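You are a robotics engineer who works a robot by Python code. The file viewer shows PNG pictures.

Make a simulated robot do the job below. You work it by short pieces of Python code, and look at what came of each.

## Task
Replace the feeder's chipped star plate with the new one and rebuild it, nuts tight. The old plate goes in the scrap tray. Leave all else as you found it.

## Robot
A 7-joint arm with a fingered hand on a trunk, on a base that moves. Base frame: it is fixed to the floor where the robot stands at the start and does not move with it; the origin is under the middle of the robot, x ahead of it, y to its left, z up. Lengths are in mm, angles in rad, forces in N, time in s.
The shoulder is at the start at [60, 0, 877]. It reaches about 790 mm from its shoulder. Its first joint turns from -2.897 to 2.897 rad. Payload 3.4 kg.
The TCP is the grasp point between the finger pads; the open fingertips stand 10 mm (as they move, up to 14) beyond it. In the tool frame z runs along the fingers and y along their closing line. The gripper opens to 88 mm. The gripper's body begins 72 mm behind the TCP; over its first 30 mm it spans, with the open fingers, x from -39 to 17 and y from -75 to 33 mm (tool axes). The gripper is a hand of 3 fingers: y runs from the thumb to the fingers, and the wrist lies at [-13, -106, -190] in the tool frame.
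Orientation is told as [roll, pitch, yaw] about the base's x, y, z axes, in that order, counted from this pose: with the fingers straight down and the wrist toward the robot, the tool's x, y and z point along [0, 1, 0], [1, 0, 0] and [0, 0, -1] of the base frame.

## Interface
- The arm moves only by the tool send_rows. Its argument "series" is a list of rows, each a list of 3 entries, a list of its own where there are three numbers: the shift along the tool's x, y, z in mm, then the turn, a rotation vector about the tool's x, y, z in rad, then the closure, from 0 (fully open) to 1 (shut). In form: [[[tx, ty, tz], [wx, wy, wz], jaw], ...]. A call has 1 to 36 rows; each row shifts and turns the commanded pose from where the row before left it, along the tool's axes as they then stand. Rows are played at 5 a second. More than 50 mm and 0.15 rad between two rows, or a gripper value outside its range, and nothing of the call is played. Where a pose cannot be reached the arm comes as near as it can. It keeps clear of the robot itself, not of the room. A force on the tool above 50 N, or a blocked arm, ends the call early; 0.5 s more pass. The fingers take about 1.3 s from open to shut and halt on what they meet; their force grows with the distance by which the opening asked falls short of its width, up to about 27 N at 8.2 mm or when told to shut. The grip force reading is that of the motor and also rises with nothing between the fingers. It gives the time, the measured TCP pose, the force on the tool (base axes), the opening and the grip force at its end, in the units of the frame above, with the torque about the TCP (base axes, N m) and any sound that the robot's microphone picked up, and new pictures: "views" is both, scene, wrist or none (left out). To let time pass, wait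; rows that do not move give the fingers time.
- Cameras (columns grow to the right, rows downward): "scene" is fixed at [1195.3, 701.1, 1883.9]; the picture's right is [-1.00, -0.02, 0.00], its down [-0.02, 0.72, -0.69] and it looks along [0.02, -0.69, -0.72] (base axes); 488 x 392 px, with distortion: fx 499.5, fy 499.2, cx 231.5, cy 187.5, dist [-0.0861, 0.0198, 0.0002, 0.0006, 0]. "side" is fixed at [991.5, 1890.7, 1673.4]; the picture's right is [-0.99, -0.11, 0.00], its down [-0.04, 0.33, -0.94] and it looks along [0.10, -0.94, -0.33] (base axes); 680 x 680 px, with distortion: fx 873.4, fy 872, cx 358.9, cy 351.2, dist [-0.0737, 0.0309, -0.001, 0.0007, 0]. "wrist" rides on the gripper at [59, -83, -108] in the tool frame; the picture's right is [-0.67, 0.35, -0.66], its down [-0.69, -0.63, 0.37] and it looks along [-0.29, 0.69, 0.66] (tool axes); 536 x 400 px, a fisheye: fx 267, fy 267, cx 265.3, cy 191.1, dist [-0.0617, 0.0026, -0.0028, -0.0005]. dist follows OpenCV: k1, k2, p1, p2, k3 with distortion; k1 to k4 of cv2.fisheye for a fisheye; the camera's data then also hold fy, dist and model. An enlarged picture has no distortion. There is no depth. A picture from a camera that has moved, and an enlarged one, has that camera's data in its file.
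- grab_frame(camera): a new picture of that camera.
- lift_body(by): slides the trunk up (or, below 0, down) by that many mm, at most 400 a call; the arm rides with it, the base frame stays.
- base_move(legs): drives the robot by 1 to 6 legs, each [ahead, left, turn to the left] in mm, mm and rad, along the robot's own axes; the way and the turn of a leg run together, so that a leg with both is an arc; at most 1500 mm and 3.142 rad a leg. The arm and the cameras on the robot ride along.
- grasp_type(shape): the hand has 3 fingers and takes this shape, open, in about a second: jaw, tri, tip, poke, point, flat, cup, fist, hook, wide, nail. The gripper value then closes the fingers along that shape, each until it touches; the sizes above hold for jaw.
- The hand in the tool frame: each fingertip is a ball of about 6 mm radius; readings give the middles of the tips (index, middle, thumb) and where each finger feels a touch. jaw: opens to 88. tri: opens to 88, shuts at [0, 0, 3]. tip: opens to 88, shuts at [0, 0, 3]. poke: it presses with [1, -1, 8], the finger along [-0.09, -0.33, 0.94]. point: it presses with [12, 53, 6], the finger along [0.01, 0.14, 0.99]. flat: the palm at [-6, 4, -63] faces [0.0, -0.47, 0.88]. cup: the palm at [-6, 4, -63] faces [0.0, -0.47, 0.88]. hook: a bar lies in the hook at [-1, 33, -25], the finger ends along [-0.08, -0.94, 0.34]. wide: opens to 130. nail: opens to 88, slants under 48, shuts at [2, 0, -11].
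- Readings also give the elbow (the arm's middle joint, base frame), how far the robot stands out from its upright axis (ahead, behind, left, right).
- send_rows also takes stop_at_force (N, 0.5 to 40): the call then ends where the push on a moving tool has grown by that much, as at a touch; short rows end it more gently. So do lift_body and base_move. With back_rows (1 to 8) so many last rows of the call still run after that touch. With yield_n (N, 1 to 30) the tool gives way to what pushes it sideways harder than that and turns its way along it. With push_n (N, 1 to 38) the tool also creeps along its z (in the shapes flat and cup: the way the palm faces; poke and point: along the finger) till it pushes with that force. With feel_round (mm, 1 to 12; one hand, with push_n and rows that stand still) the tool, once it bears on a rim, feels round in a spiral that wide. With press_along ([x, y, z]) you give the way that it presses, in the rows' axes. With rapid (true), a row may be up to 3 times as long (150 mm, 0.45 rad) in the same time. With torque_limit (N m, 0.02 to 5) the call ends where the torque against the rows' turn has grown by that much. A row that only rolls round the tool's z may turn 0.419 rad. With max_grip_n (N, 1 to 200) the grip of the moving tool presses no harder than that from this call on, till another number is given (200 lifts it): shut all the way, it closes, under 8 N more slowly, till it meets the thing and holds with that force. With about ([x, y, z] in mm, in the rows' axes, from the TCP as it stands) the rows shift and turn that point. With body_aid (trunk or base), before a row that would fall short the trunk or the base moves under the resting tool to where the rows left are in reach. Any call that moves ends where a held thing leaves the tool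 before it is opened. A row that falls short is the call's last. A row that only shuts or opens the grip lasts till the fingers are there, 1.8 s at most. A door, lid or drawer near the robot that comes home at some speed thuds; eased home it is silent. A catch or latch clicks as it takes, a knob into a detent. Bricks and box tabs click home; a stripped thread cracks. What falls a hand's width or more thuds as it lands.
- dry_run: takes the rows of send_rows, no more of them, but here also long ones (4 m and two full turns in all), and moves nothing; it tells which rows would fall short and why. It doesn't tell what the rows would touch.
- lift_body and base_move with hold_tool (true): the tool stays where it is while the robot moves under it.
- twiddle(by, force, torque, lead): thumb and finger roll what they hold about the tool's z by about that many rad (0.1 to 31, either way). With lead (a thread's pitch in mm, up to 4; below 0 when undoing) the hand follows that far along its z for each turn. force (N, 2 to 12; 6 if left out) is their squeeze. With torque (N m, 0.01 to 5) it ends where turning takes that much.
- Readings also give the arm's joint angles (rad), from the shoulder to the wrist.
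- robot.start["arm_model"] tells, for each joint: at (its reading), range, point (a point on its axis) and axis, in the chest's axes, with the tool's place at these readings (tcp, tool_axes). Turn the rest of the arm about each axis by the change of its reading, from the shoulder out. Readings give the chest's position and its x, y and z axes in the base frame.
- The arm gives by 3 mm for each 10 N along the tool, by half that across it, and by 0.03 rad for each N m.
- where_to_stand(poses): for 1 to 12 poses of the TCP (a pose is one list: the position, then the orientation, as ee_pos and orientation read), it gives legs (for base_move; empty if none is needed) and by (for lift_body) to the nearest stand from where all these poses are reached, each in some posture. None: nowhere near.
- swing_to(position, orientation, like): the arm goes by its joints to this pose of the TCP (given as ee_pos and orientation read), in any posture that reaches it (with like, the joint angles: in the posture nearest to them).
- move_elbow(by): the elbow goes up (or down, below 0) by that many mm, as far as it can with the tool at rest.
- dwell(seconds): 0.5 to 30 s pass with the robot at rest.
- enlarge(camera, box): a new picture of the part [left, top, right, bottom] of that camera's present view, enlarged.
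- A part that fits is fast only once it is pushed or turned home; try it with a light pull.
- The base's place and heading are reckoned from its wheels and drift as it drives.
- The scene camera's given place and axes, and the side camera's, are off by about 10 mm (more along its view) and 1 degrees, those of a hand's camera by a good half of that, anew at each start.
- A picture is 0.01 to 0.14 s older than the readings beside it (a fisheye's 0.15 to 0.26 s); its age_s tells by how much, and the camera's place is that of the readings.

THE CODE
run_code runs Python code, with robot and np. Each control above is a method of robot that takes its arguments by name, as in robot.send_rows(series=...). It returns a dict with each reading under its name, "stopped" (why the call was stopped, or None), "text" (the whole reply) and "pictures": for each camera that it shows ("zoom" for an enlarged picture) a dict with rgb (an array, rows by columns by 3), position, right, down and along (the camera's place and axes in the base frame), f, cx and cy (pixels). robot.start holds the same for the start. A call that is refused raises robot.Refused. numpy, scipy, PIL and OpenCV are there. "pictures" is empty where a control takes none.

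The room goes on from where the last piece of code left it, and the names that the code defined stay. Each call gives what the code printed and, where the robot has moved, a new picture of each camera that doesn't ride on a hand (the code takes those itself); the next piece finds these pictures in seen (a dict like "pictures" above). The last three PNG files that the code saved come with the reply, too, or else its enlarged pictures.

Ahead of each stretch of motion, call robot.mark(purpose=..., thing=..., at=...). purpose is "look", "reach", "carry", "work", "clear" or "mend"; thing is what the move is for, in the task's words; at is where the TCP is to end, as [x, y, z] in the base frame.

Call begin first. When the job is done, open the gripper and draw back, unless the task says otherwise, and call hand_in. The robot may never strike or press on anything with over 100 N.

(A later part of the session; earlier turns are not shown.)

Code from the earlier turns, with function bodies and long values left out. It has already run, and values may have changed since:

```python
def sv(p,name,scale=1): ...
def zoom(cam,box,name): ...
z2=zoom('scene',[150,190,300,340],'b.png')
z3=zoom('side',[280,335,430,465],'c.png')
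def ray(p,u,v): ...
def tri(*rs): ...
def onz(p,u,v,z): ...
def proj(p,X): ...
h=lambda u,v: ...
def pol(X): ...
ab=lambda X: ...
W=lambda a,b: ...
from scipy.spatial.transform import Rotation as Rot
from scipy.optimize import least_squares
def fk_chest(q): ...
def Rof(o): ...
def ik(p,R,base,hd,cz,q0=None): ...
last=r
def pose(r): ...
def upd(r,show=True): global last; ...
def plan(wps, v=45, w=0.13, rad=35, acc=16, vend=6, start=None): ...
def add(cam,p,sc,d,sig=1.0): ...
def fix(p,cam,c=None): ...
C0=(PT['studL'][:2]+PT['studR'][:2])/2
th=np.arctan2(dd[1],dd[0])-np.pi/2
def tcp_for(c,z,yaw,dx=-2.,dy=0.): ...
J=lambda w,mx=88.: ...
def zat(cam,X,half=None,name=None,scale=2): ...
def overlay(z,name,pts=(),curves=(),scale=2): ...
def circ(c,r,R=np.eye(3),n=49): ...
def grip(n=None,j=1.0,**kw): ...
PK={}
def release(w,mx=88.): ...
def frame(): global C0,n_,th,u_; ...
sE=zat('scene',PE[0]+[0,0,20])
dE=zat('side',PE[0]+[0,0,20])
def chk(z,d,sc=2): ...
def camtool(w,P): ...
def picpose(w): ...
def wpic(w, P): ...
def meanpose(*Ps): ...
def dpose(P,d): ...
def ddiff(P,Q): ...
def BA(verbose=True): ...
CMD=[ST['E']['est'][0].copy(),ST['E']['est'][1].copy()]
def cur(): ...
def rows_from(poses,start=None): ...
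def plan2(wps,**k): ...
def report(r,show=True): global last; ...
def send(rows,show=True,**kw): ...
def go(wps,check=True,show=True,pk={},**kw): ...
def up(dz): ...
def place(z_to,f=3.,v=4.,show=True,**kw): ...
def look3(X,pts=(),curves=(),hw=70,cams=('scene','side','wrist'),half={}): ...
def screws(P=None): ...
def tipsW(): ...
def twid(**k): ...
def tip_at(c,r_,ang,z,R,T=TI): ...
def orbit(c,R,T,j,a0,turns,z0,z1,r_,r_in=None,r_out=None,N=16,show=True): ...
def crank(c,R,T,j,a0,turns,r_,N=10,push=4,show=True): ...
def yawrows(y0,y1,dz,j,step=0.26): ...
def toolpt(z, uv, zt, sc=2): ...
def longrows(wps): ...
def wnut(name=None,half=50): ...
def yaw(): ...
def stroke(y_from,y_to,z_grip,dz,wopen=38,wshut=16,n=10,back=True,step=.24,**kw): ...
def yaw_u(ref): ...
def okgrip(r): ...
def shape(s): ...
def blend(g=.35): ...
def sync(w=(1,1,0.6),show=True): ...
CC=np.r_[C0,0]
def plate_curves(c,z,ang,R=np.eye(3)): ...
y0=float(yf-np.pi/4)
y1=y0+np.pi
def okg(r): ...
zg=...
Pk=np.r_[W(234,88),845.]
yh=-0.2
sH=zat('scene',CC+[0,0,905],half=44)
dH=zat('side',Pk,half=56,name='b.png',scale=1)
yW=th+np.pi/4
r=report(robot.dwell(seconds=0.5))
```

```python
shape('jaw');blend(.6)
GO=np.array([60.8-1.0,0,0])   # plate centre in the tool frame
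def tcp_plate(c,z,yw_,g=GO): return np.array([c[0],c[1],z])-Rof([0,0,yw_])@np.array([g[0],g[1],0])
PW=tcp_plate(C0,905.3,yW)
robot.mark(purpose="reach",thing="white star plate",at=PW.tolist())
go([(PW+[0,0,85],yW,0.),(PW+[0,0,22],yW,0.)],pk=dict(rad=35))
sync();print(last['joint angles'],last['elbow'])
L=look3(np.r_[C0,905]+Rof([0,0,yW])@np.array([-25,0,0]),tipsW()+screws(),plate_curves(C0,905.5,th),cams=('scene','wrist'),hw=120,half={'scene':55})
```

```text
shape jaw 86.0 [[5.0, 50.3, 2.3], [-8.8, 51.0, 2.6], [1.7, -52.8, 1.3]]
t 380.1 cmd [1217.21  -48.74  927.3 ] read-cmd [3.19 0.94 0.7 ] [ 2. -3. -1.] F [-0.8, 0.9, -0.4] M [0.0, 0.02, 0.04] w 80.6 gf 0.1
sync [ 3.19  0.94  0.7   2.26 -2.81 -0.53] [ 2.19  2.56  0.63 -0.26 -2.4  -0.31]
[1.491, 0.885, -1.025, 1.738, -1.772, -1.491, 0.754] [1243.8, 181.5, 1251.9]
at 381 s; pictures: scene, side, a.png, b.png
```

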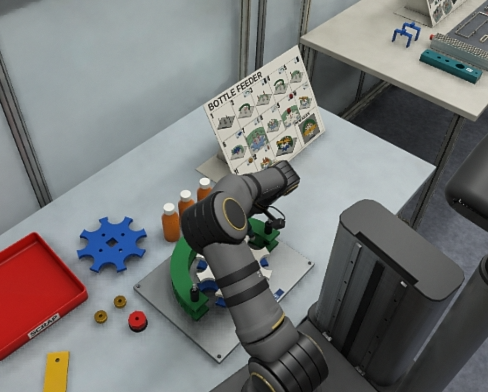

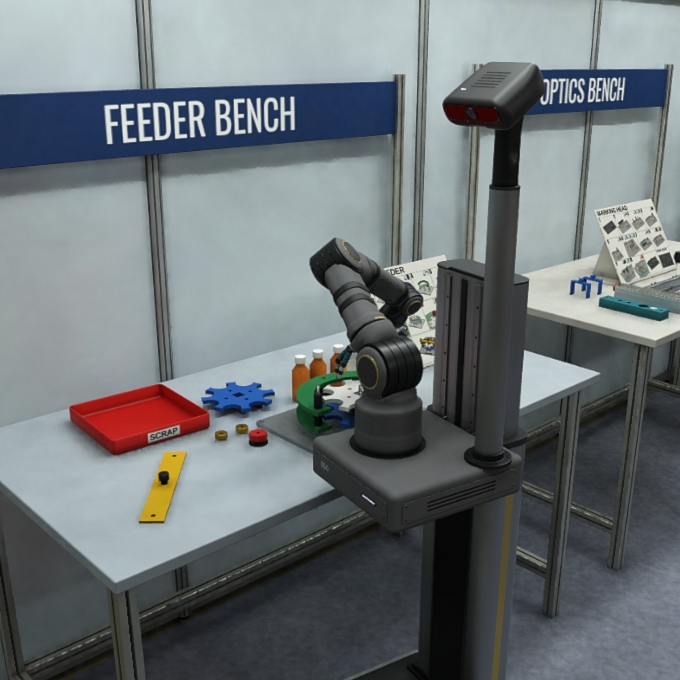

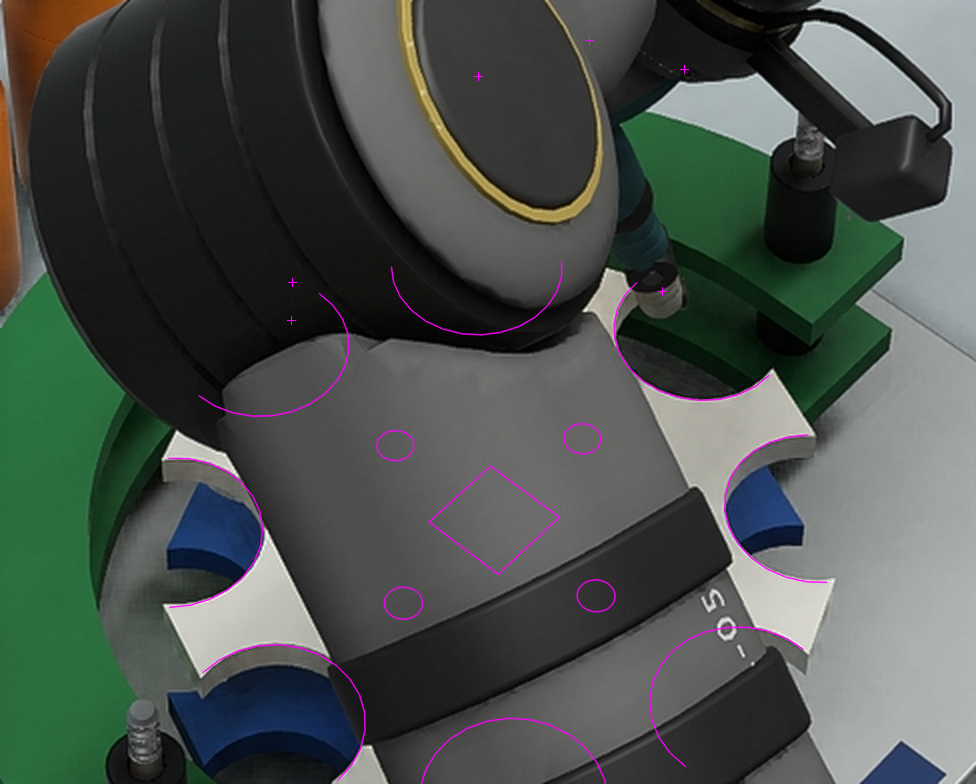

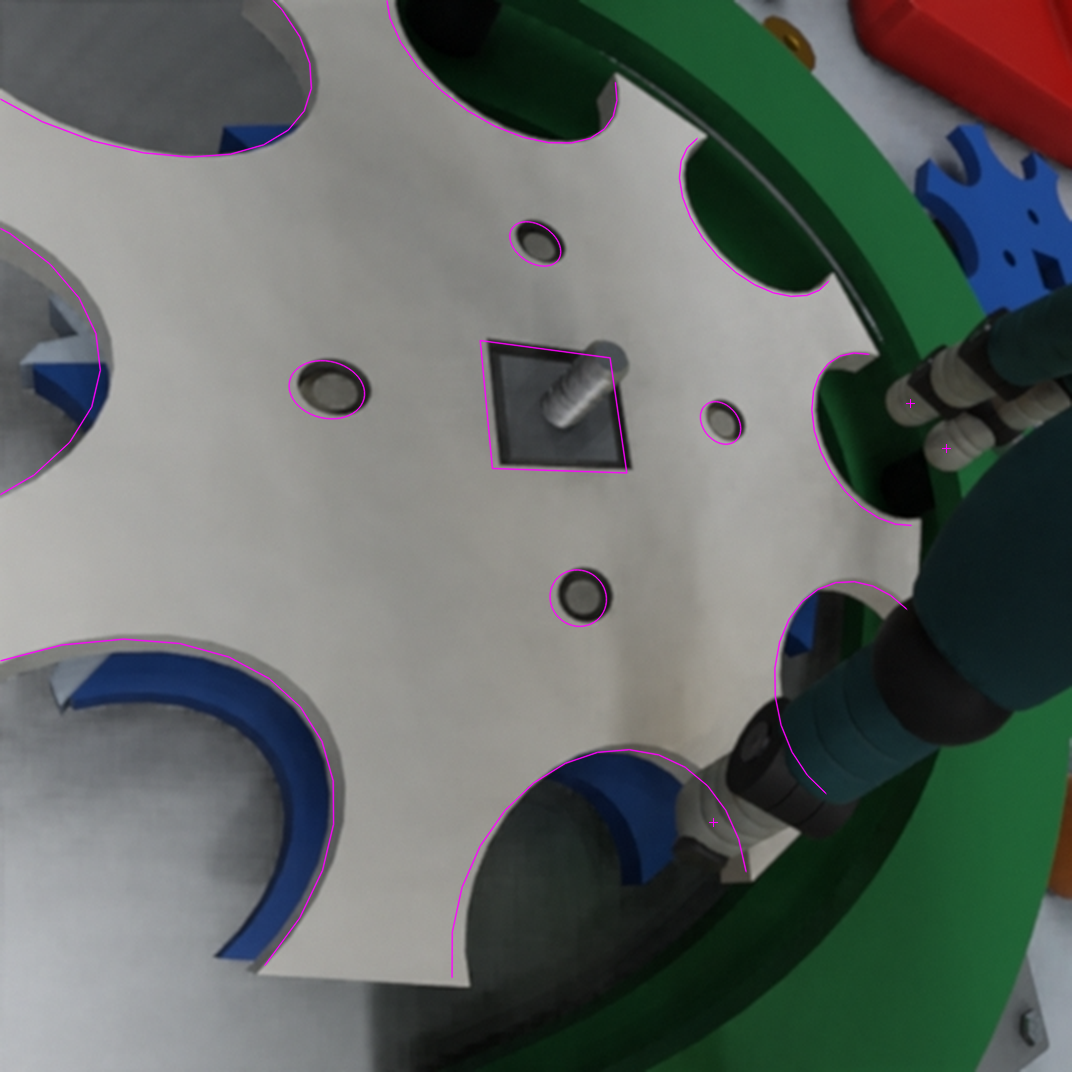

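```python
from scipy.ndimage import map_coordinates,gaussian_filter
PM=dict(rc=86.,rp=24.,ro=92.,rh=5.,dh=36.,sq=12.35)
def plate_model(pm=PM,holes=True,square=True):
    P=[];N=[];tag=[]
    for k in range(8):
        Rz=Rot.from_euler('z',k*np.pi/4).as_matrix()
        for t in np.pi+np.linspace(-1.5,1.5,21):
            d=np.array([np.cos(t),np.sin(t),0]);P.append(Rz@(np.array([pm['rc'],0,0])+pm['rp']*d));N.append(-Rz@d);tag.append('p')
        Rz=Rot.from_euler('z',(k+.5)*np.pi/4).as_matrix()
        for s in np.linspace(-9,9,6): P.append(Rz@np.array([pm['ro']*np.cos(np.radians(7.7)),s,0]));N.append(Rz@np.array([1.,0,0]));tag.append('t')
    for k in range(4):
        Rz=Rot.from_euler('z',k*np.pi/2).as_matrix()
        if holes:
            for t in np.linspace(0,2*np.pi,12,endpoint=False):
                d=np.array([np.cos(t),np.sin(t),0]);P.append(Rz@(np.array([pm['dh'],0,0])+pm['rh']*d));N.append(-Rz@d);tag.append('h')
        if square:
            for s in np.linspace(-10,10,9): P.append(Rz@np.array([pm['sq'],s,0]));N.append(-Rz@np.array([1.,0,0]));tag.append('s')
    return np.array(P),np.array(N),np.array(tag)
I3=(np.zeros(3),np.eye(3))
def wtiles(Xtool,half=52):
    base=fix(wpic(robot.start['pictures']['wrist'],I3),'wrist');uv=proj(base,Xtool);out=[];cs=[]
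    for u,v in uv:
        if not(-10<u<546 and -10<v<410): continue
        u=np.clip(u,half,536-half);v=np.clip(v,half,400-half)
        if any(abs(u-a)<half*.9 and abs(v-b)<half*.9 for a,b in cs): continue
        cs.append((u,v));z=robot.enlarge(camera='wrist',box=[int(u-half),int(v-half),int(u+half),int(v+half)])['pictures']['zoom']
        out.append(fix(wpic(z,I3),'wrist'))
    return out
def iswhite(c): return (c.min(-1)>95)&(c.max(-1)-c.min(-1)<42)
def isblue(c): return (c[...,2]>c[...,0]*1.6+8)&(c[...,2]>c[...,1]*1.25)&(c[...,2]>45)
def isyellow(c): return (c[...,0]>110)&(c[...,2]<c[...,0]*.45)&(c[...,1]>c[...,0]*.62)
def isgreen(c): return (c[...,1]>c[...,0]*1.7)&(c[...,1]>c[...,2]*1.3)&(c[...,1]>55)
def find_edges(pics,X,Nw,rng,col,thr=10):
    out=[]
    for ip,p in enumerate(pics):
        if '_im' not in p: p['_im']=gaussian_filter(np.asarray(p['rgb']).astype(float),(1,1,0))
        im=p['_im'];H,Wd=im.shape[:2];s=np.linspace(-rng,rng,41)
        front=((X-p['position'])@p['along'])>20
        uv=proj(p,(X[:,None,:]+s[None,:,None]*Nw[:,None,:]).reshape(-1,3)).reshape(len(X),41,2)
        ok=front&(uv[...,0].min(1)>2)&(uv[...,0].max(1)<Wd-3)&(uv[...,1].min(1)>2)&(uv[...,1].max(1)<H-3)
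        for i in np.where(ok)[0]:
            pr=np.stack([map_coordinates(im[...,c],[uv[i,:,1],uv[i,:,0]],order=1) for c in range(3)],1)
            if not col(pr[:4].mean(0)): continue
            g=np.linalg.norm(pr[2:]-pr[:-2],axis=1);dev=np.linalg.norm(pr-pr[:3].mean(0),axis=1)
            j=np.argmax(dev>thr*1.5)
            if dev[j]<=thr*1.5 or j<3: continue
            k=min(max(j-1,1),37)
            while k<37 and g[k+1]>g[k]: k+=1
            while k>1 and g[k-1]>g[k]: k-=1
            if k>=37 or k<=1: continue
            den=g[k-1]-2*g[k]+g[k+1];dk=0.5*(g[k-1]-g[k+1])/den if den<0 else 0
            t=k+1+np.clip(dk,-.5,.5)
            out.append((ip,i,np.interp(t,np.arange(41),uv[i,:,0]),np.interp(t,np.arange(41),uv[i,:,1])))
    return out
def fit_model(pics,P0,model,col,rngs=(4,2.5,1.5,1.2),free=(0,1,2,3,4,5),verbose=True,thr=10):
    M,Nm=model[:2];P=(P0[0].copy(),P0[1].copy())
    for rng in rngs:
        X=P[0]+M@P[1].T;Nw=Nm@P[1].T;E=find_edges(pics,X,Nw,rng,col,thr)
        idx=np.array([e[1] for e in E]);rs=[ray(pics[e[0]],e[2],e[3]) for e in E];O=np.array([r[0] for r in rs]);Dv=np.array([r[1] for r in rs])
        def f(x):
            d=np.zeros(6);d[list(free)]=x;p,R=dpose(P,d);Xw=p+M[idx]@R.T;Nw=Nm[idx]@R.T;T=np.cross(R[:,2],Nw)
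            n=np.cross(Dv,T);n/=np.linalg.norm(n,axis=1)[:,None];n*=np.sign((n*Nw).sum(1))[:,None]
            return ((O-Xw)*n).sum(1)
        s=least_squares(f,np.zeros(len(free)),loss='cauchy',f_scale=max(.15,rng*.12),x_scale=np.array([1,1,1,.01,.01,.01])[list(free)])
        d=np.zeros(6);d[list(free)]=s.x;P=dpose(P,d)
    res=f(s.x)
    if verbose: print('fit n',len(E),'med|r|',round(float(np.median(np.abs(res))),3),'inl',round(float(np.mean(np.abs(res)<.35)),2))
    return P,idx,res
def inv(P): return -P[1].T@P[0],P[1].T
def mul(A,B): return A[0]+A[1]@B[0],A[1]@B[1]
def Rz(a): return Rot.from_euler('z',a).as_matrix()
PLM=plate_model()
def plate_in_tool(P0,col,model=None,**k):
    key=np.array([[0,0,0]]+[[70*np.cos(a),70*np.sin(a),0] for a in np.arange(8)*np.pi/4])
    pics=wtiles(P0[0]+key@P0[1].T);P,idx,res=fit_model(pics,P0,model or PLM,col,**k);return P,idx,res,pics
WPw=(np.r_[C0,905.5],Rz(th))
Pt,idx,res,pics=plate_in_tool(mul(inv(cur()),WPw),iswhite)
for t in 'pths': m=PLM[2][idx]==t;print(t,m.sum(),np.median(res[m]),np.median(np.abs(res[m])))
Ptrue=mul(WPw,inv(Pt));print('hand by plate - cmd',ddiff(Ptrue,cur())*[1,1,1,1e3,1e3,1e3])
```

```text
fit n 493 med|r| 0.111 inl 0.92
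p 296 0.005008529376720361 0.14784132769276326
t 81 0.11700314106218457 0.12230845104812715
h 77 0.05003547399981301 0.08106129978474996
s 39 -0.033059905357447406 0.033059905357447406
hand by plate - cmd [-0.77  0.56 -0.5   3.04 -0.75 -1.27]
at 385 s; pictures: 376_zoom.png, 377_zoom.png, 378_zoom.png
```

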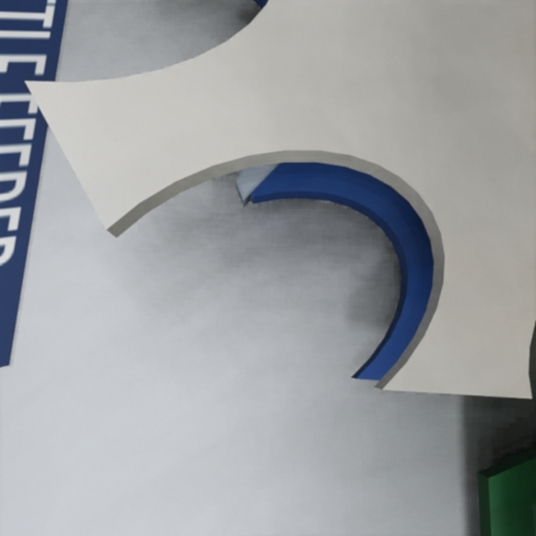

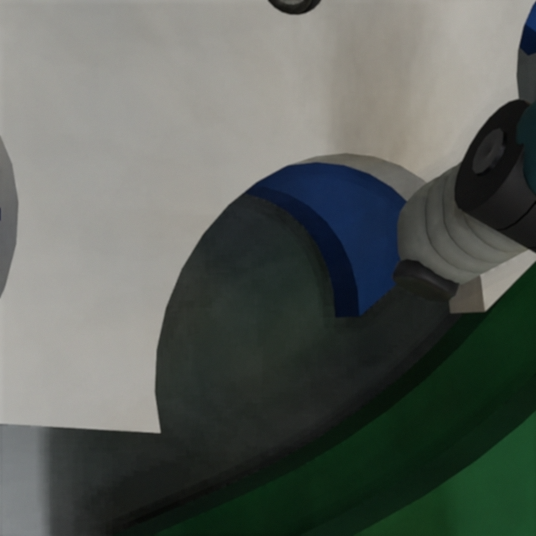

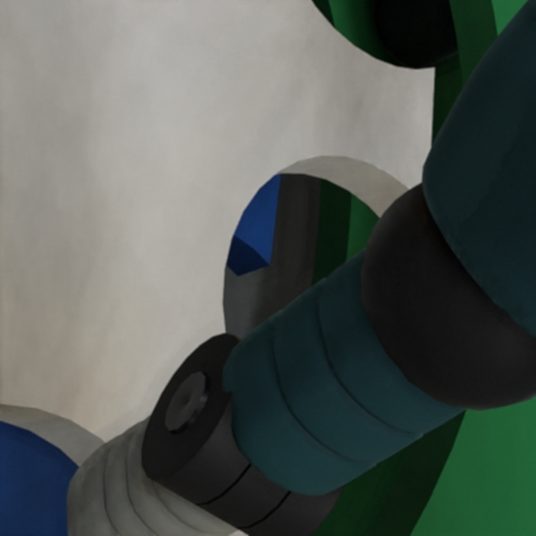

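```python
def guide_model(ri,ro,bend=None):
    P=[];N=[];tag=[]
    for a in np.radians(np.arange(-96,97,2.)):
        d=np.array([np.cos(a),np.sin(a),0]);P+=[ri*d,ro*d];N+=[-d,d];tag+=['i','o']
    return np.array(P),np.array(N),np.array(tag)
# rough sizes from the old fixed-camera pictures
dq=fix(dE,'side');sq=fix(sE,'scene')
for nme,(a,b) in {'outer':((500,0),(680,1272)),}.items(): pass
zs_=fix(z3,'side');z2f=fix(z2,'scene')
Xa=tri(ray(zs_,171,394),ray(z2f,*h(338,627)));Xb=tri(ray(zs_,235,374),ray(z2f,*h(403,562)))
print(Xa,ab(Xa[0]),np.hypot(*ab(Xa[0])),Xb,ab(Xb[0]),np.hypot(*ab(Xb[0])))
Wg=(np.r_[C0,(Xa[0][2]+Xb[0][2])/2],Rz(th))
key=np.array([[130*np.cos(a),130*np.sin(a),0] for a in np.radians(np.arange(-100,101,20))])
Pg0=mul(inv(Ptrue),Wg);gp=wtiles(Pg0[0]+key@Pg0[1].T)
def world(pics,P):
    out=[]
    for p in pics:
        q=dict(p);q['position']=P[0]+P[1]@p['position']
        for k in('right','down','along'): q[k]=P[1]@p[k]
        out.append(q)
    return out
gw=world(gp,Ptrue)
def rad_stats(pics,z,ri,ro,rng=4):
    M,Nm,tg=guide_model(ri,ro);X=np.r_[C0,z]+M@Rz(th).T;E=find_edges(pics,X,Nm@Rz(th).T,rng,isgreen,6)
    for t in 'io':
        Y=np.array([ab(onz(pics[e[0]],e[2],e[3],z)) for e in E if tg[e[1]]==t])
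        if len(Y): 
            r_=np.hypot(*Y.T);an=np.degrees(np.arctan2(Y[:,0],Y[:,1]));print(t,len(Y),[(a,round(float(np.median(r_[abs(an-a)<12])),2)) for a in range(-90,91,20) if (abs(an-a)<12).sum()>2])
ri,ro=np.hypot(*ab(Xb[0])),np.hypot(*ab(Xa[0]))
for z in (Wg[0][2],):
    print(z);rad_stats(gw,z,ri,ro);rad_stats([z2f],z,ri,ro);rad_stats([zs_],z,ri,ro)
sv(gp[0],'a.png')
```

```text
(array([1290.54,  142.2 ,  908.78]), [0.29, 0.29]) [151.26 -23.83] 153.1285780546353 (array([1264.68,  108.31,  906.6 ]), [0.41, 0.41]) [108.68 -21.95] 110.8724182426538
907.6884285342076
i 35 [(-90, 107.88), (-70, 107.67), (-50, 107.49)]
i 46 [(-50, 107.58), (-30, 107.74), (-10, 111.04), (10, 108.24), (30, 108.62), (50, 108.95), (70, 108.78)]
o 30 [(30, 150.23), (50, 150.32), (70, 150.62), (90, 150.63)]
i 5 []
o 21 [(50, 150.76), (70, 151.62), (90, 152.18)]
at 388 s; pictures: a.png
```

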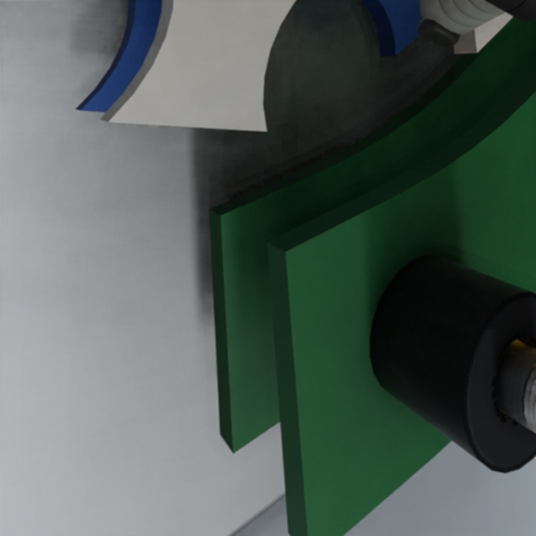

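```python
def isgreen(c): return (c[...,1]>c[...,0]*1.7)&(c[...,1]>c[...,2]*1.3)&(c[...,1]>48)
for z in (905.5,):
    print(z);rad_stats(gw,z,109.5,152,3);rad_stats([z2f],z,109.5,152,3);rad_stats([zs_],z,109.5,152,3)
CMD[0],CMD[1]=Ptrue[0].copy(),meanpose(cur(),Ptrue)[1]
go([(PW,yW,0.)],pk=dict(v=10))
grip(200)
r=report(robot.dwell(seconds=0.5));print(r['fingertips'])
def showplate(Pt,P=None):
    P=cur() if P is None else P;Pw=mul(P,Pt)
    e=lambda R:np.degrees(Rot.from_matrix(R).as_rotvec())
    Rrel=Pt[1]@np.diag([1,-1,-1.])
    print('in tool',Pt[0],'normal',Pt[1][:,2]*57.3,'| world',Pw[0],'ab',ab(Pw[0]),'tilt deg',Pw[1][:2,2]*57.3,'yaw-th deg',round(np.degrees(np.arctan2(Pw[1][1,0],Pw[1][0,0])-th),2));return Pw
Pt0,*_=plate_in_tool(mul(inv(cur()),WPw),iswhite);showplate(Pt0);G_w=cur()
sv(robot.grab_frame(camera='wrist')['pictures']['wrist'],'a.png',2)
```

```text
905.5
i 106 [(-90, 108.72), (-70, 108.71), (-50, 108.82), (10, 109.05), (30, 109.03), (50, 108.99), (70, 108.98), (90, 108.99)]
o 86 [(-70, 150.27), (-50, 150.39), (-30, 150.45), (10, 150.51), (30, 150.62), (50, 150.61), (70, 150.56), (90, 150.66)]
i 48 [(-70, 109.2), (-50, 109.28), (-30, 109.21), (10, 109.18), (30, 109.13), (50, 108.83), (70, 108.57)]
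o 85 [(-70, 150.52), (-50, 150.41), (-30, 150.58), (-10, 150.82), (10, 150.62), (30, 150.54), (50, 150.27), (70, 150.13), (90, 152.73)]
i 5 [(-70, 109.04)]
o 50 [(-30, 151.02), (10, 151.23), (30, 150.83), (50, 150.29), (70, 149.7), (90, 149.69)]
t 390.8 cmd [1217.21  -48.74  905.3 ] read-cmd [ 0.09 -0.86 -0.4 ] [ 0. -3.  0.] F [0.2, 0.0, 0.0] M [0.0, 0.01, 0.04] w 80.7 gf 0.1
t 391.9 cmd [1217.21  -48.74  905.3 ] read-cmd [ 0.09 -0.76 -0.4 ] [ 0. -2. -1.] F [-0.5, -0.3, -0.4] M [0.0, 0.05, 0.01] w 69.3 gf 26.4
    mean force: [0.14, 0.08, -0.1] | touch: [[4.8, 38.4, 2.7], [-10.8, 40.8, 3.0], [0.1, -36.8, 0.6]]
   tips [[3.9, 40.4, 2.8], [-9.0, 44.4, 2.8], [0.1, -39.1, 2.8]]
t 392.4 cmd [1217.21  -48.74  905.3 ] read-cmd [ 0.09 -0.86 -0.3 ] [ 0. -2. -1.] F [0.3, 0.1, -0.3] M [0.01, 0.02, 0.02] w 69.7 gf 26.9
    mean force: [0.11, 0.04, -0.15] | touch: [[4.9, 38.4, 2.0], [-9.9, 40.3, 3.0], [-0.1, -37.0, 0.6]]
[[3.9, 40.4, 2.8], [-7.6, 43.8, 2.7], [0.1, -39.1, 2.8]]
fit n 523 med|r| 0.138 inl 0.79
in tool [60.25  0.9  -0.95] normal [  0.14   0.11 -57.3 ] | world [1212.72   11.36  906.25] ab [0.96 0.32] tilt deg [0.1  0.15] yaw-th deg 0.52
at 392 s; pictures: scene, side, a.png
```

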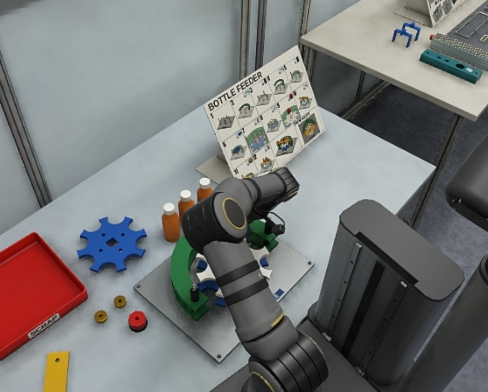

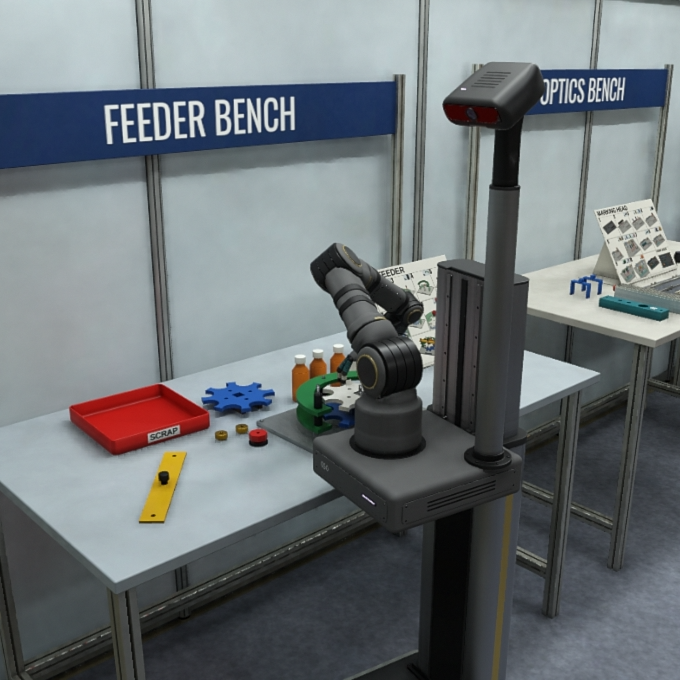

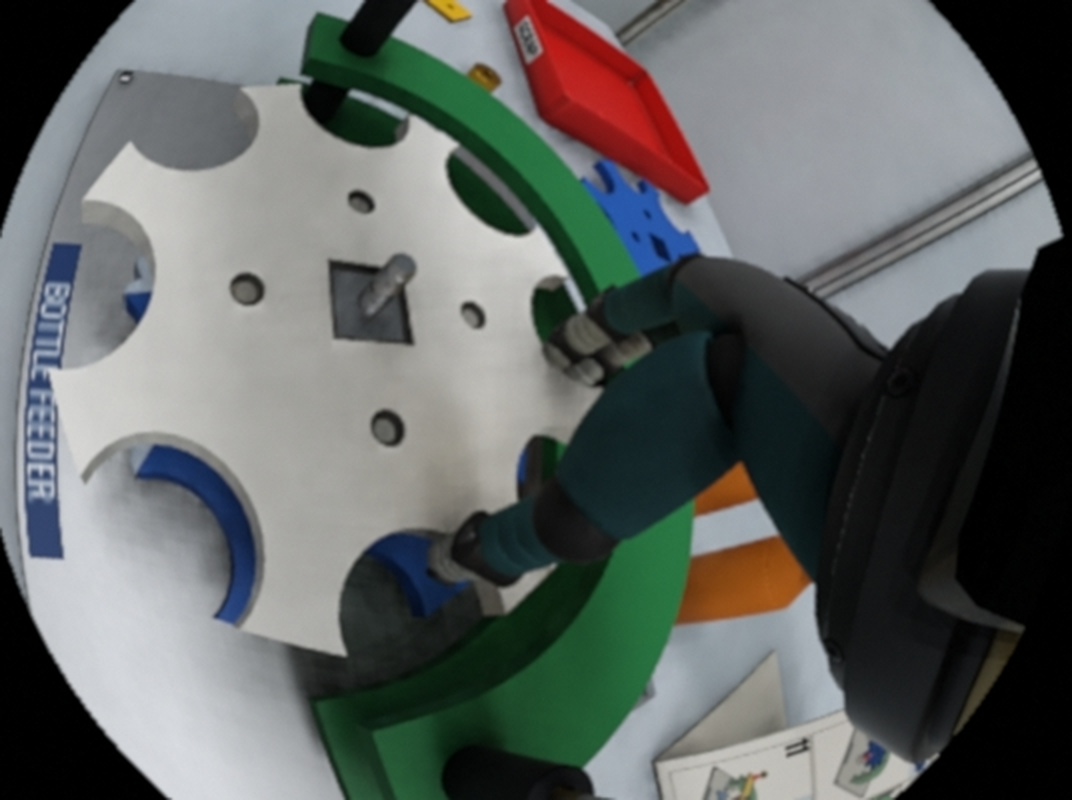

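```python
robot.mark(purpose="carry",thing="white star plate",at=tcp_plate(W(345,20),831,yW).tolist())
r=place(CMD[0][2]+5,f=8,v=1.7);r=report(robot.dwell(seconds=0.6));print(r['fingertips'])
Pt,*_=plate_in_tool(Pt0,iswhite,rngs=(5,4,2.5,1.5,1.2));showplate(Pt)
sv(robot.grab_frame(camera='wrist')['pictures']['wrist'],'a.png',2)
```

```text
t 393.3 cmd [1217.21  -48.74  910.3 ] read-cmd [ 0.19 -2.46  0.  ] [ 0. -2. -1.] F [-0.6, 0.7, -0.6] M [-0.05, 0.0, 0.0] w 69.7 gf 27.0
    touch: [[5.0, 37.9, 1.9], [-10.1, 41.5, 3.1], [0.0, -37.5, 0.8]]
t 393.9 cmd [1217.21  -48.74  910.3 ] read-cmd [ 0.39 -2.46  0.1 ] [ 0. -2. -1.] F [-0.6, 0.4, -1.2] M [-0.04, -0.02, -0.01] w 69.6 gf 26.7
    mean force: [0.22, 1.13, -0.95] | touch: [[5.7, 38.6, 3.3], [-11.3, 41.0, 3.2], [0.9, -37.3, 1.2]]
[[5.2, 39.7, 3.2], [-9.0, 43.3, 2.8], [0.1, -39.1, 2.8]]
fit n 497 med|r| 0.154 inl 0.76
in tool [60.56  0.95  2.74] normal [  3.57   0.1  -57.19] | world [1212.73   11.66  907.56] ab [1.21 0.13] tilt deg [-0.22  3.57] yaw-th deg 0.56
at 394 s; pictures: scene, side, a.png
```

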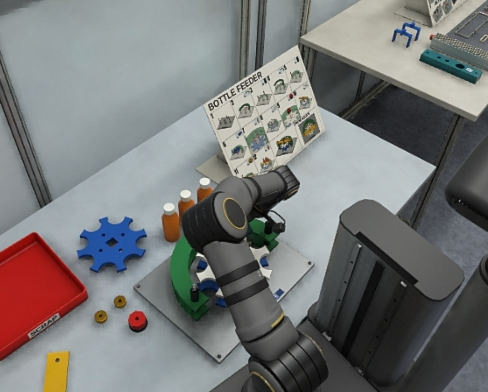

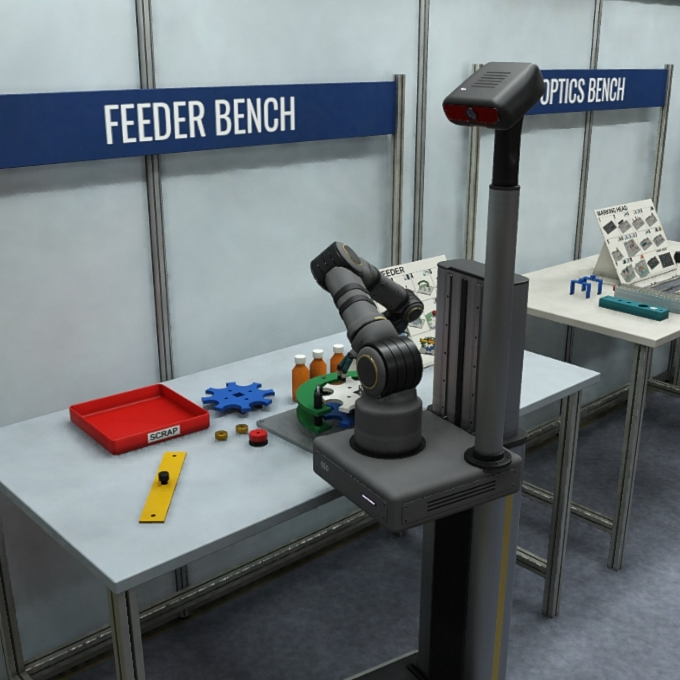

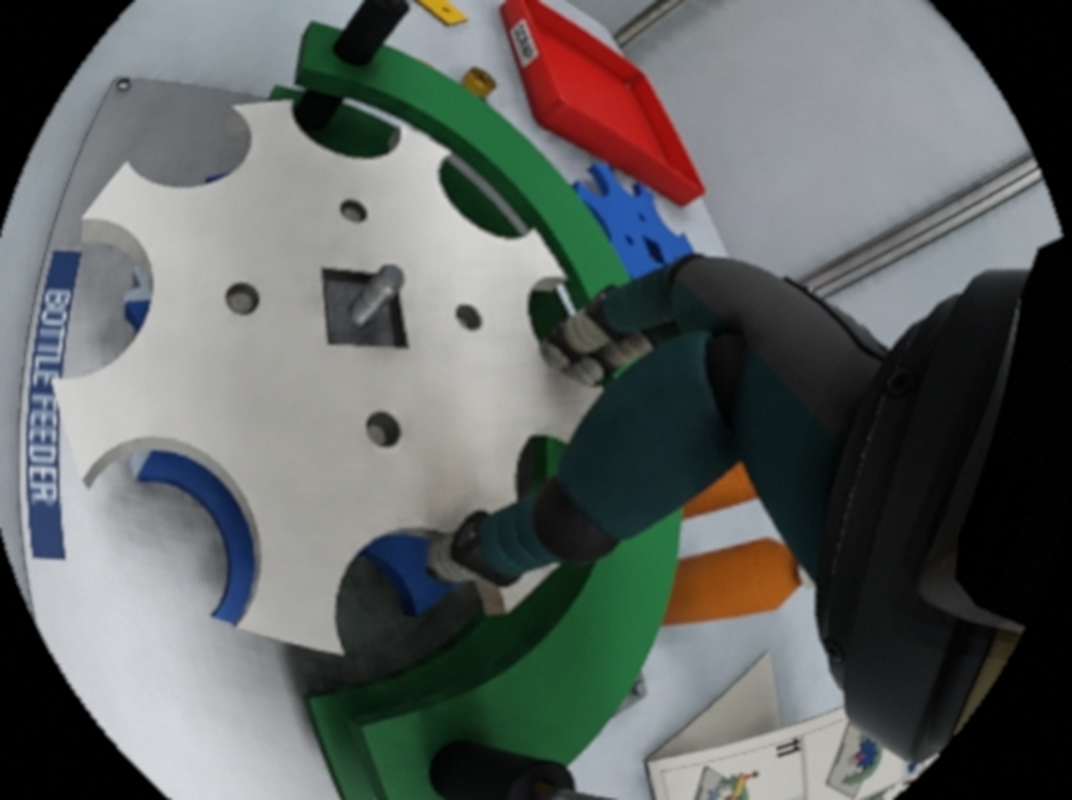

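```python
r=send([[[0,0,0],[0,0.03,0],1.]]*3+[[[0,0,0],[0,0,0],1.]]*3);print(r['fingertips'])
Pt,*_=plate_in_tool(Pt,iswhite,rngs=(6,5,4,2.5,1.5,1.2));showplate(Pt)
sv(robot.grab_frame(camera='wrist')['pictures']['wrist'],'a.png',2)
```

```text
t 396.0 cmd [1217.21  -48.74  910.3 ] read-cmd [-0.51 -1.96  0.5 ] [-7.  0. -3.] F [-0.2, 0.7, -1.8] M [-0.07, -0.03, -0.06] w 69.5 gf 27.2
    mean force: [0.08, 0.62, -1.17] | touch: [[5.7, 37.9, 2.9], [-10.7, 41.4, 3.5], [0.6, -36.6, 0.8]]
[[5.2, 39.7, 3.2], [-9.0, 43.3, 2.8], [0.6, -39.7, 3.6]]
fit n 419 med|r| 0.113 inl 0.92
in tool [60.29  1.18  8.07] normal [  8.46   0.25 -56.67] | world [1212.95   11.89  907.68] ab [1.52 0.15] tilt deg [-0.05  3.34] yaw-th deg 0.53
at 396 s; pictures: scene, side, a.png
```

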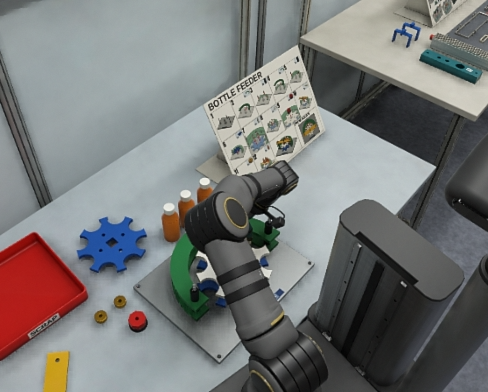

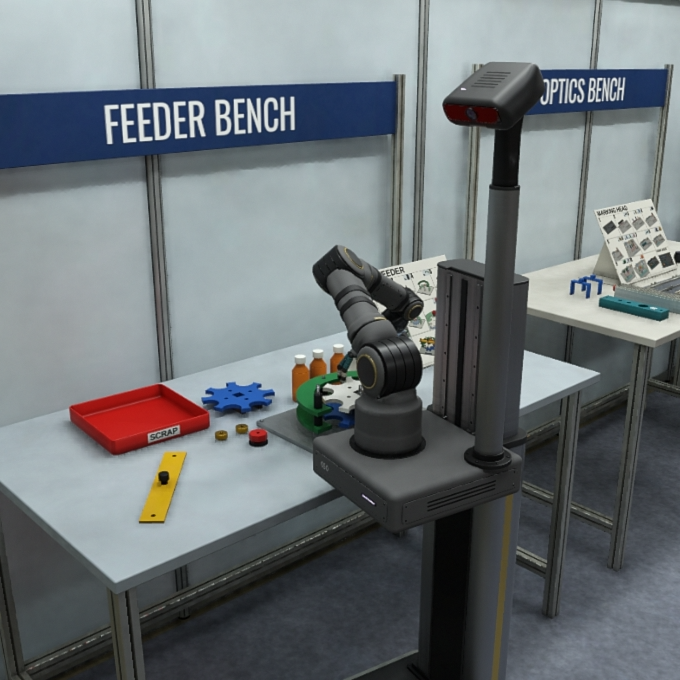

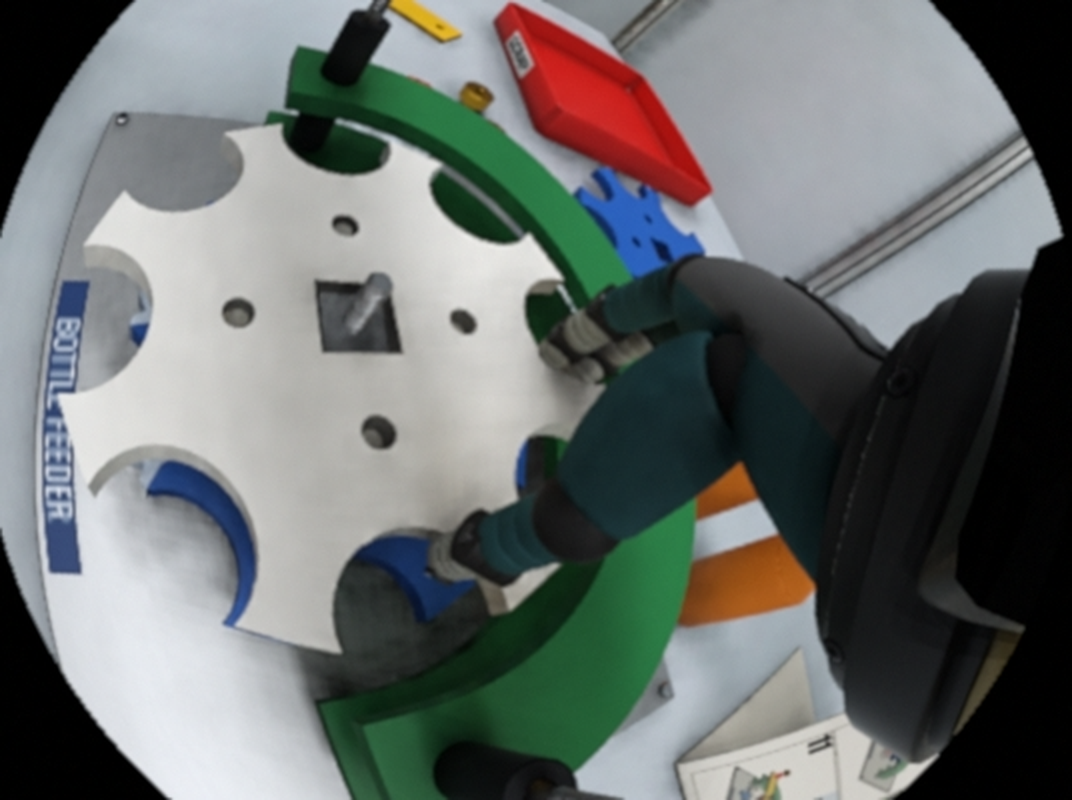

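```python
r=send([[[0,0,0],[0,0.025,0],1.]]*3+[[[0,0,0],[0,0,0],1.]]*4);print(r['fingertips'])
Pt,*_=plate_in_tool(Pt,iswhite,rngs=(6,5,4,2.5,1.5,1.2));showplate(Pt)
sv(robot.grab_frame(camera='wrist')['pictures']['wrist'],'a.png',2)
```

```text
t 397.5 cmd [1217.21  -48.74  910.3 ] read-cmd [-2.11 -0.66 -0.2 ] [-4. -0. -4.] F [0.7, 1.5, -1.7] M [-0.12, -0.03, -0.09] w 69.5 gf 27.2
    mean force: [1.4, 1.68, -1.76] | touch: [[5.2, 37.5, 2.7], [-10.5, 40.9, 3.5], [-0.6, -36.1, 0.8]]
[[5.2, 39.7, 3.2], [-9.0, 43.3, 2.8], [0.0, -39.9, 3.2]]
fit n 442 med|r| 0.1 inl 0.91
in tool [59.44  1.1  12.15] normal [ 12.13   0.28 -56.  ] | world [1212.88   11.75  908.07] ab [1.36 0.19] tilt deg [0.03 2.78] yaw-th deg 0.63
at 398 s; pictures: scene, side, a.png
```

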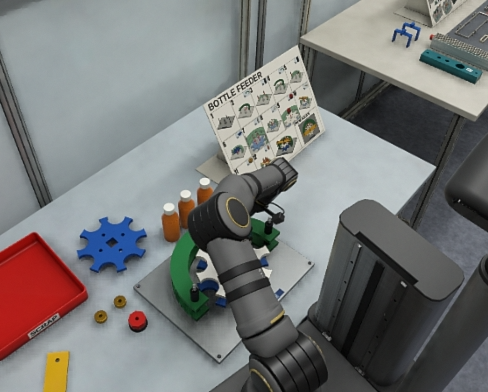

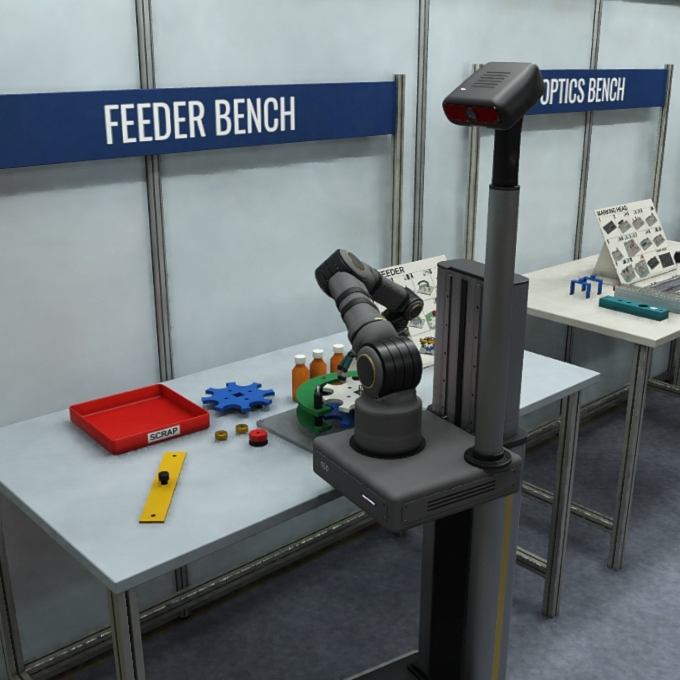

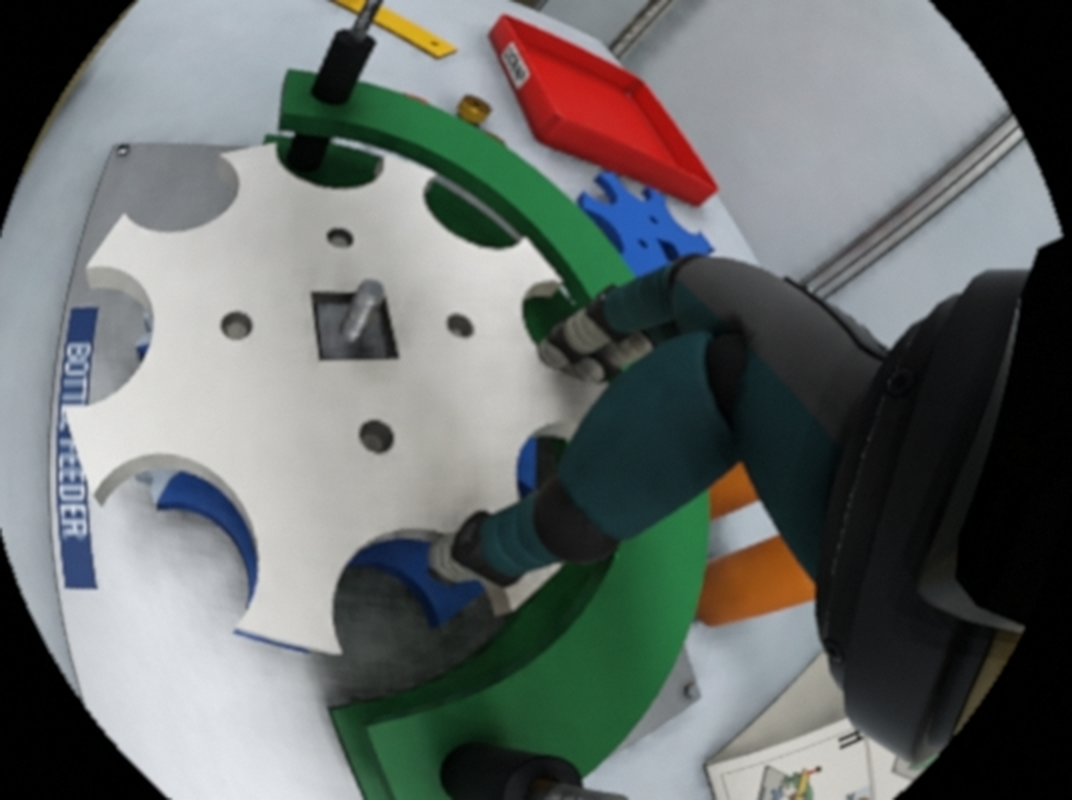

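```python
sh=(CMD[1].T@np.array([0.9,1.0,0])/2).tolist()
r=send([[sh,[0,0.027,0],1.]]*2+[[[0,0,0],[0,0,0],1.]]*4);print(r['fingertips'])
Pt,*_=plate_in_tool(Pt,iswhite,rngs=(6,5,4,2.5,1.5,1.2));showplate(Pt)
r=report(robot.dwell(seconds=1.5))
Pt,*_=plate_in_tool(Pt,iswhite,rngs=(4,2.5,1.5,1.2));showplate(Pt)
wz=zoom('wrist',[240,140,340,240],'a.png');sv(wz,'a.png',2)
```

```text
t 398.8 cmd [1218.11  -47.74  910.31] read-cmd [-0.41 -2.36  2.29] [-5.  2. -2.] F [0.0, 1.0, -1.7] M [-0.1, -0.01, -0.05] w 69.6 gf 27.0
    mean force: [0.61, 1.37, -1.71] | touch: [[5.4, 38.7, 2.9], [-11.0, 40.1, 3.1], [-0.6, -36.0, 1.3]]
[[5.2, 39.7, 3.2], [-9.0, 43.3, 2.8], [-0.9, -39.8, 2.2]]
fit n 456 med|r| 0.108 inl 0.92
in tool [58.76  0.24 12.64] normal [ 12.71   0.06 -55.87] | world [1212.97   12.15  910.74] ab [1.73 0.  ] tilt deg [0.03 0.27] yaw-th deg 1.39
t 400.3 cmd [1218.11  -47.74  910.31] read-cmd [-0.51 -2.46  2.29] [-5.  2. -2.] F [0.3, -0.4, -1.7] M [-0.08, -0.03, 0.01] w 69.4 gf 27.2
    mean force: [0.16, 0.42, -1.45] | touch: [[6.5, 37.9, 3.4], [-11.0, 40.6, 2.0], [-0.9, -37.3, 0.7]]
fit n 460 med|r| 0.115 inl 0.92
in tool [58.75  0.52 13.65] normal [ 13.56   0.3  -55.67] | world [1213.23   12.38  909.75] ab [2.07 0.05] tilt deg [0.2  1.16] yaw-th deg 1.12
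at 400 s; pictures: scene, side, a.png
```

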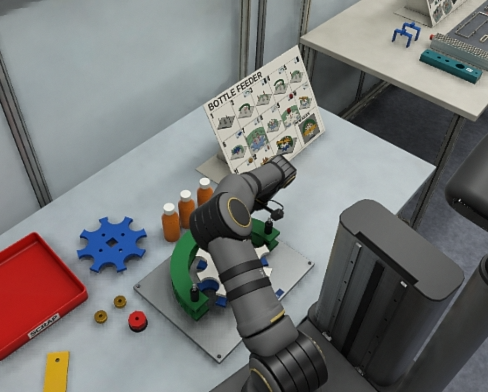

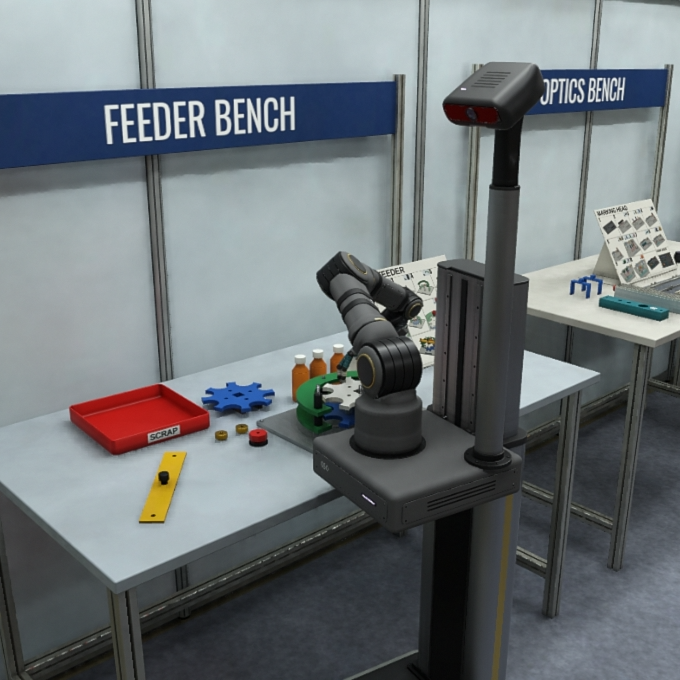

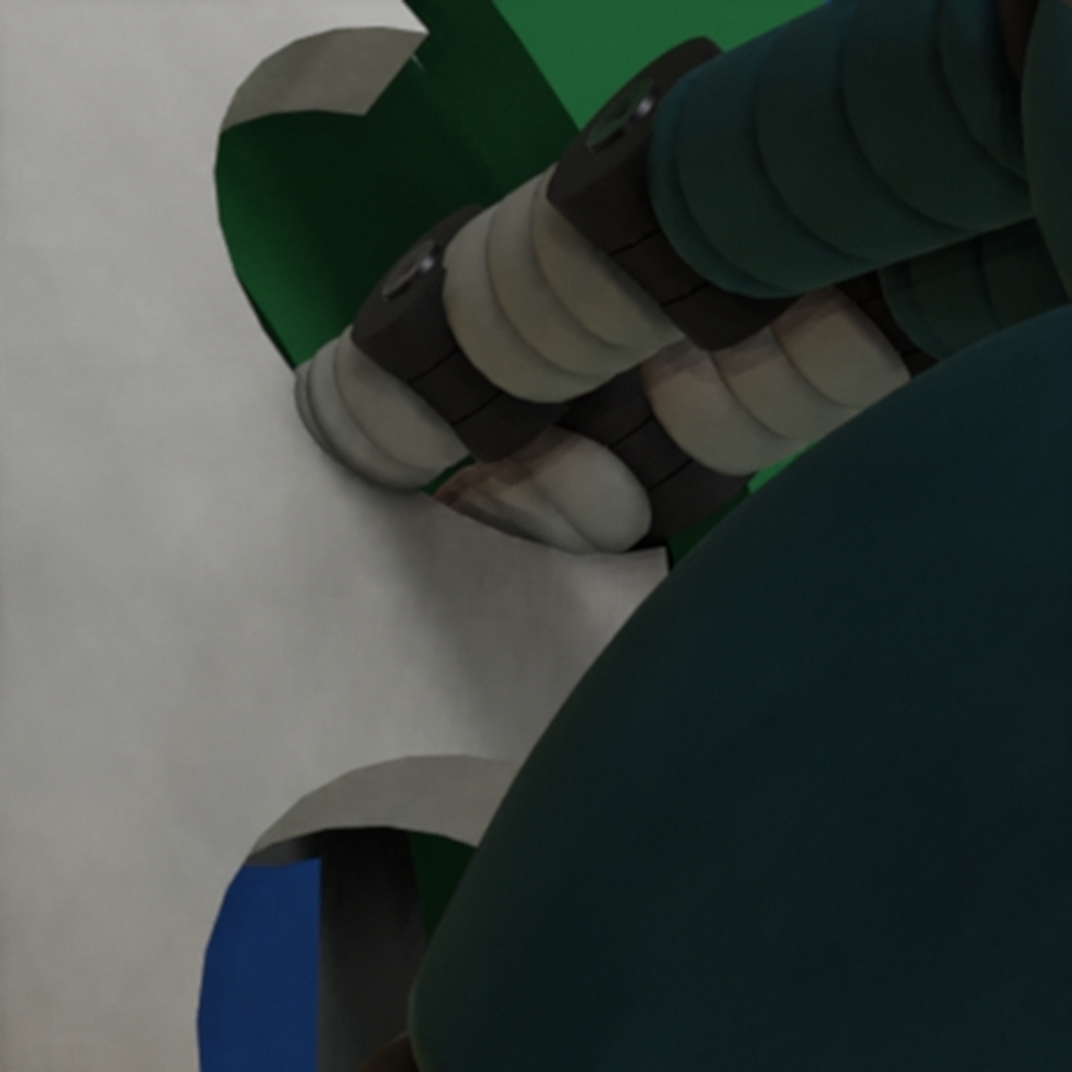

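```python
Rr=CMD[1]@Rot.from_rotvec([0,0.02,0]).as_matrix()
r=go([(up(8),Rr),(up(32),Rr)],pk=dict(v=5,rad=1),stop_at_force=5)
Pt,*_=plate_in_tool(Pt,iswhite,rngs=(5,4,2.5,1.5,1.2));showplate(Pt)
dH=zat('side',CC+[0,0,905],half=45,name='b.png',scale=1)
sv(robot.grab_frame(camera='wrist')['pictures']['wrist'],'a.png',2)
```

```text
t 401.7 cmd [1218.11  -47.74  921.06] read-cmd [-1.31 -1.16  0.04] [-4. -0.  2.] F [-0.8, 2.6, -2.0] M [-0.07, -0.01, 0.08] w 69.3 gf 26.9
    touch: [[5.3, 37.8, 3.7], [-12.3, 41.1, 1.7], [0.6, -37.4, 0.7]] | stopped in row 5: the force on the tool changed by as much as was asked; the commanded pose now lies on the row's line, as far along as the tool got
fit n 485 med|r| 0.109 inl 0.93
in tool [57.04  1.38 23.36] normal [ 21.9    1.57 -52.93] | world [1214.03   13.09  911.86] ab [3.13 0.21] tilt deg [0.78 8.86] yaw-th deg 0.55
at 402 s; pictures: scene, side, b.png, a.png
```

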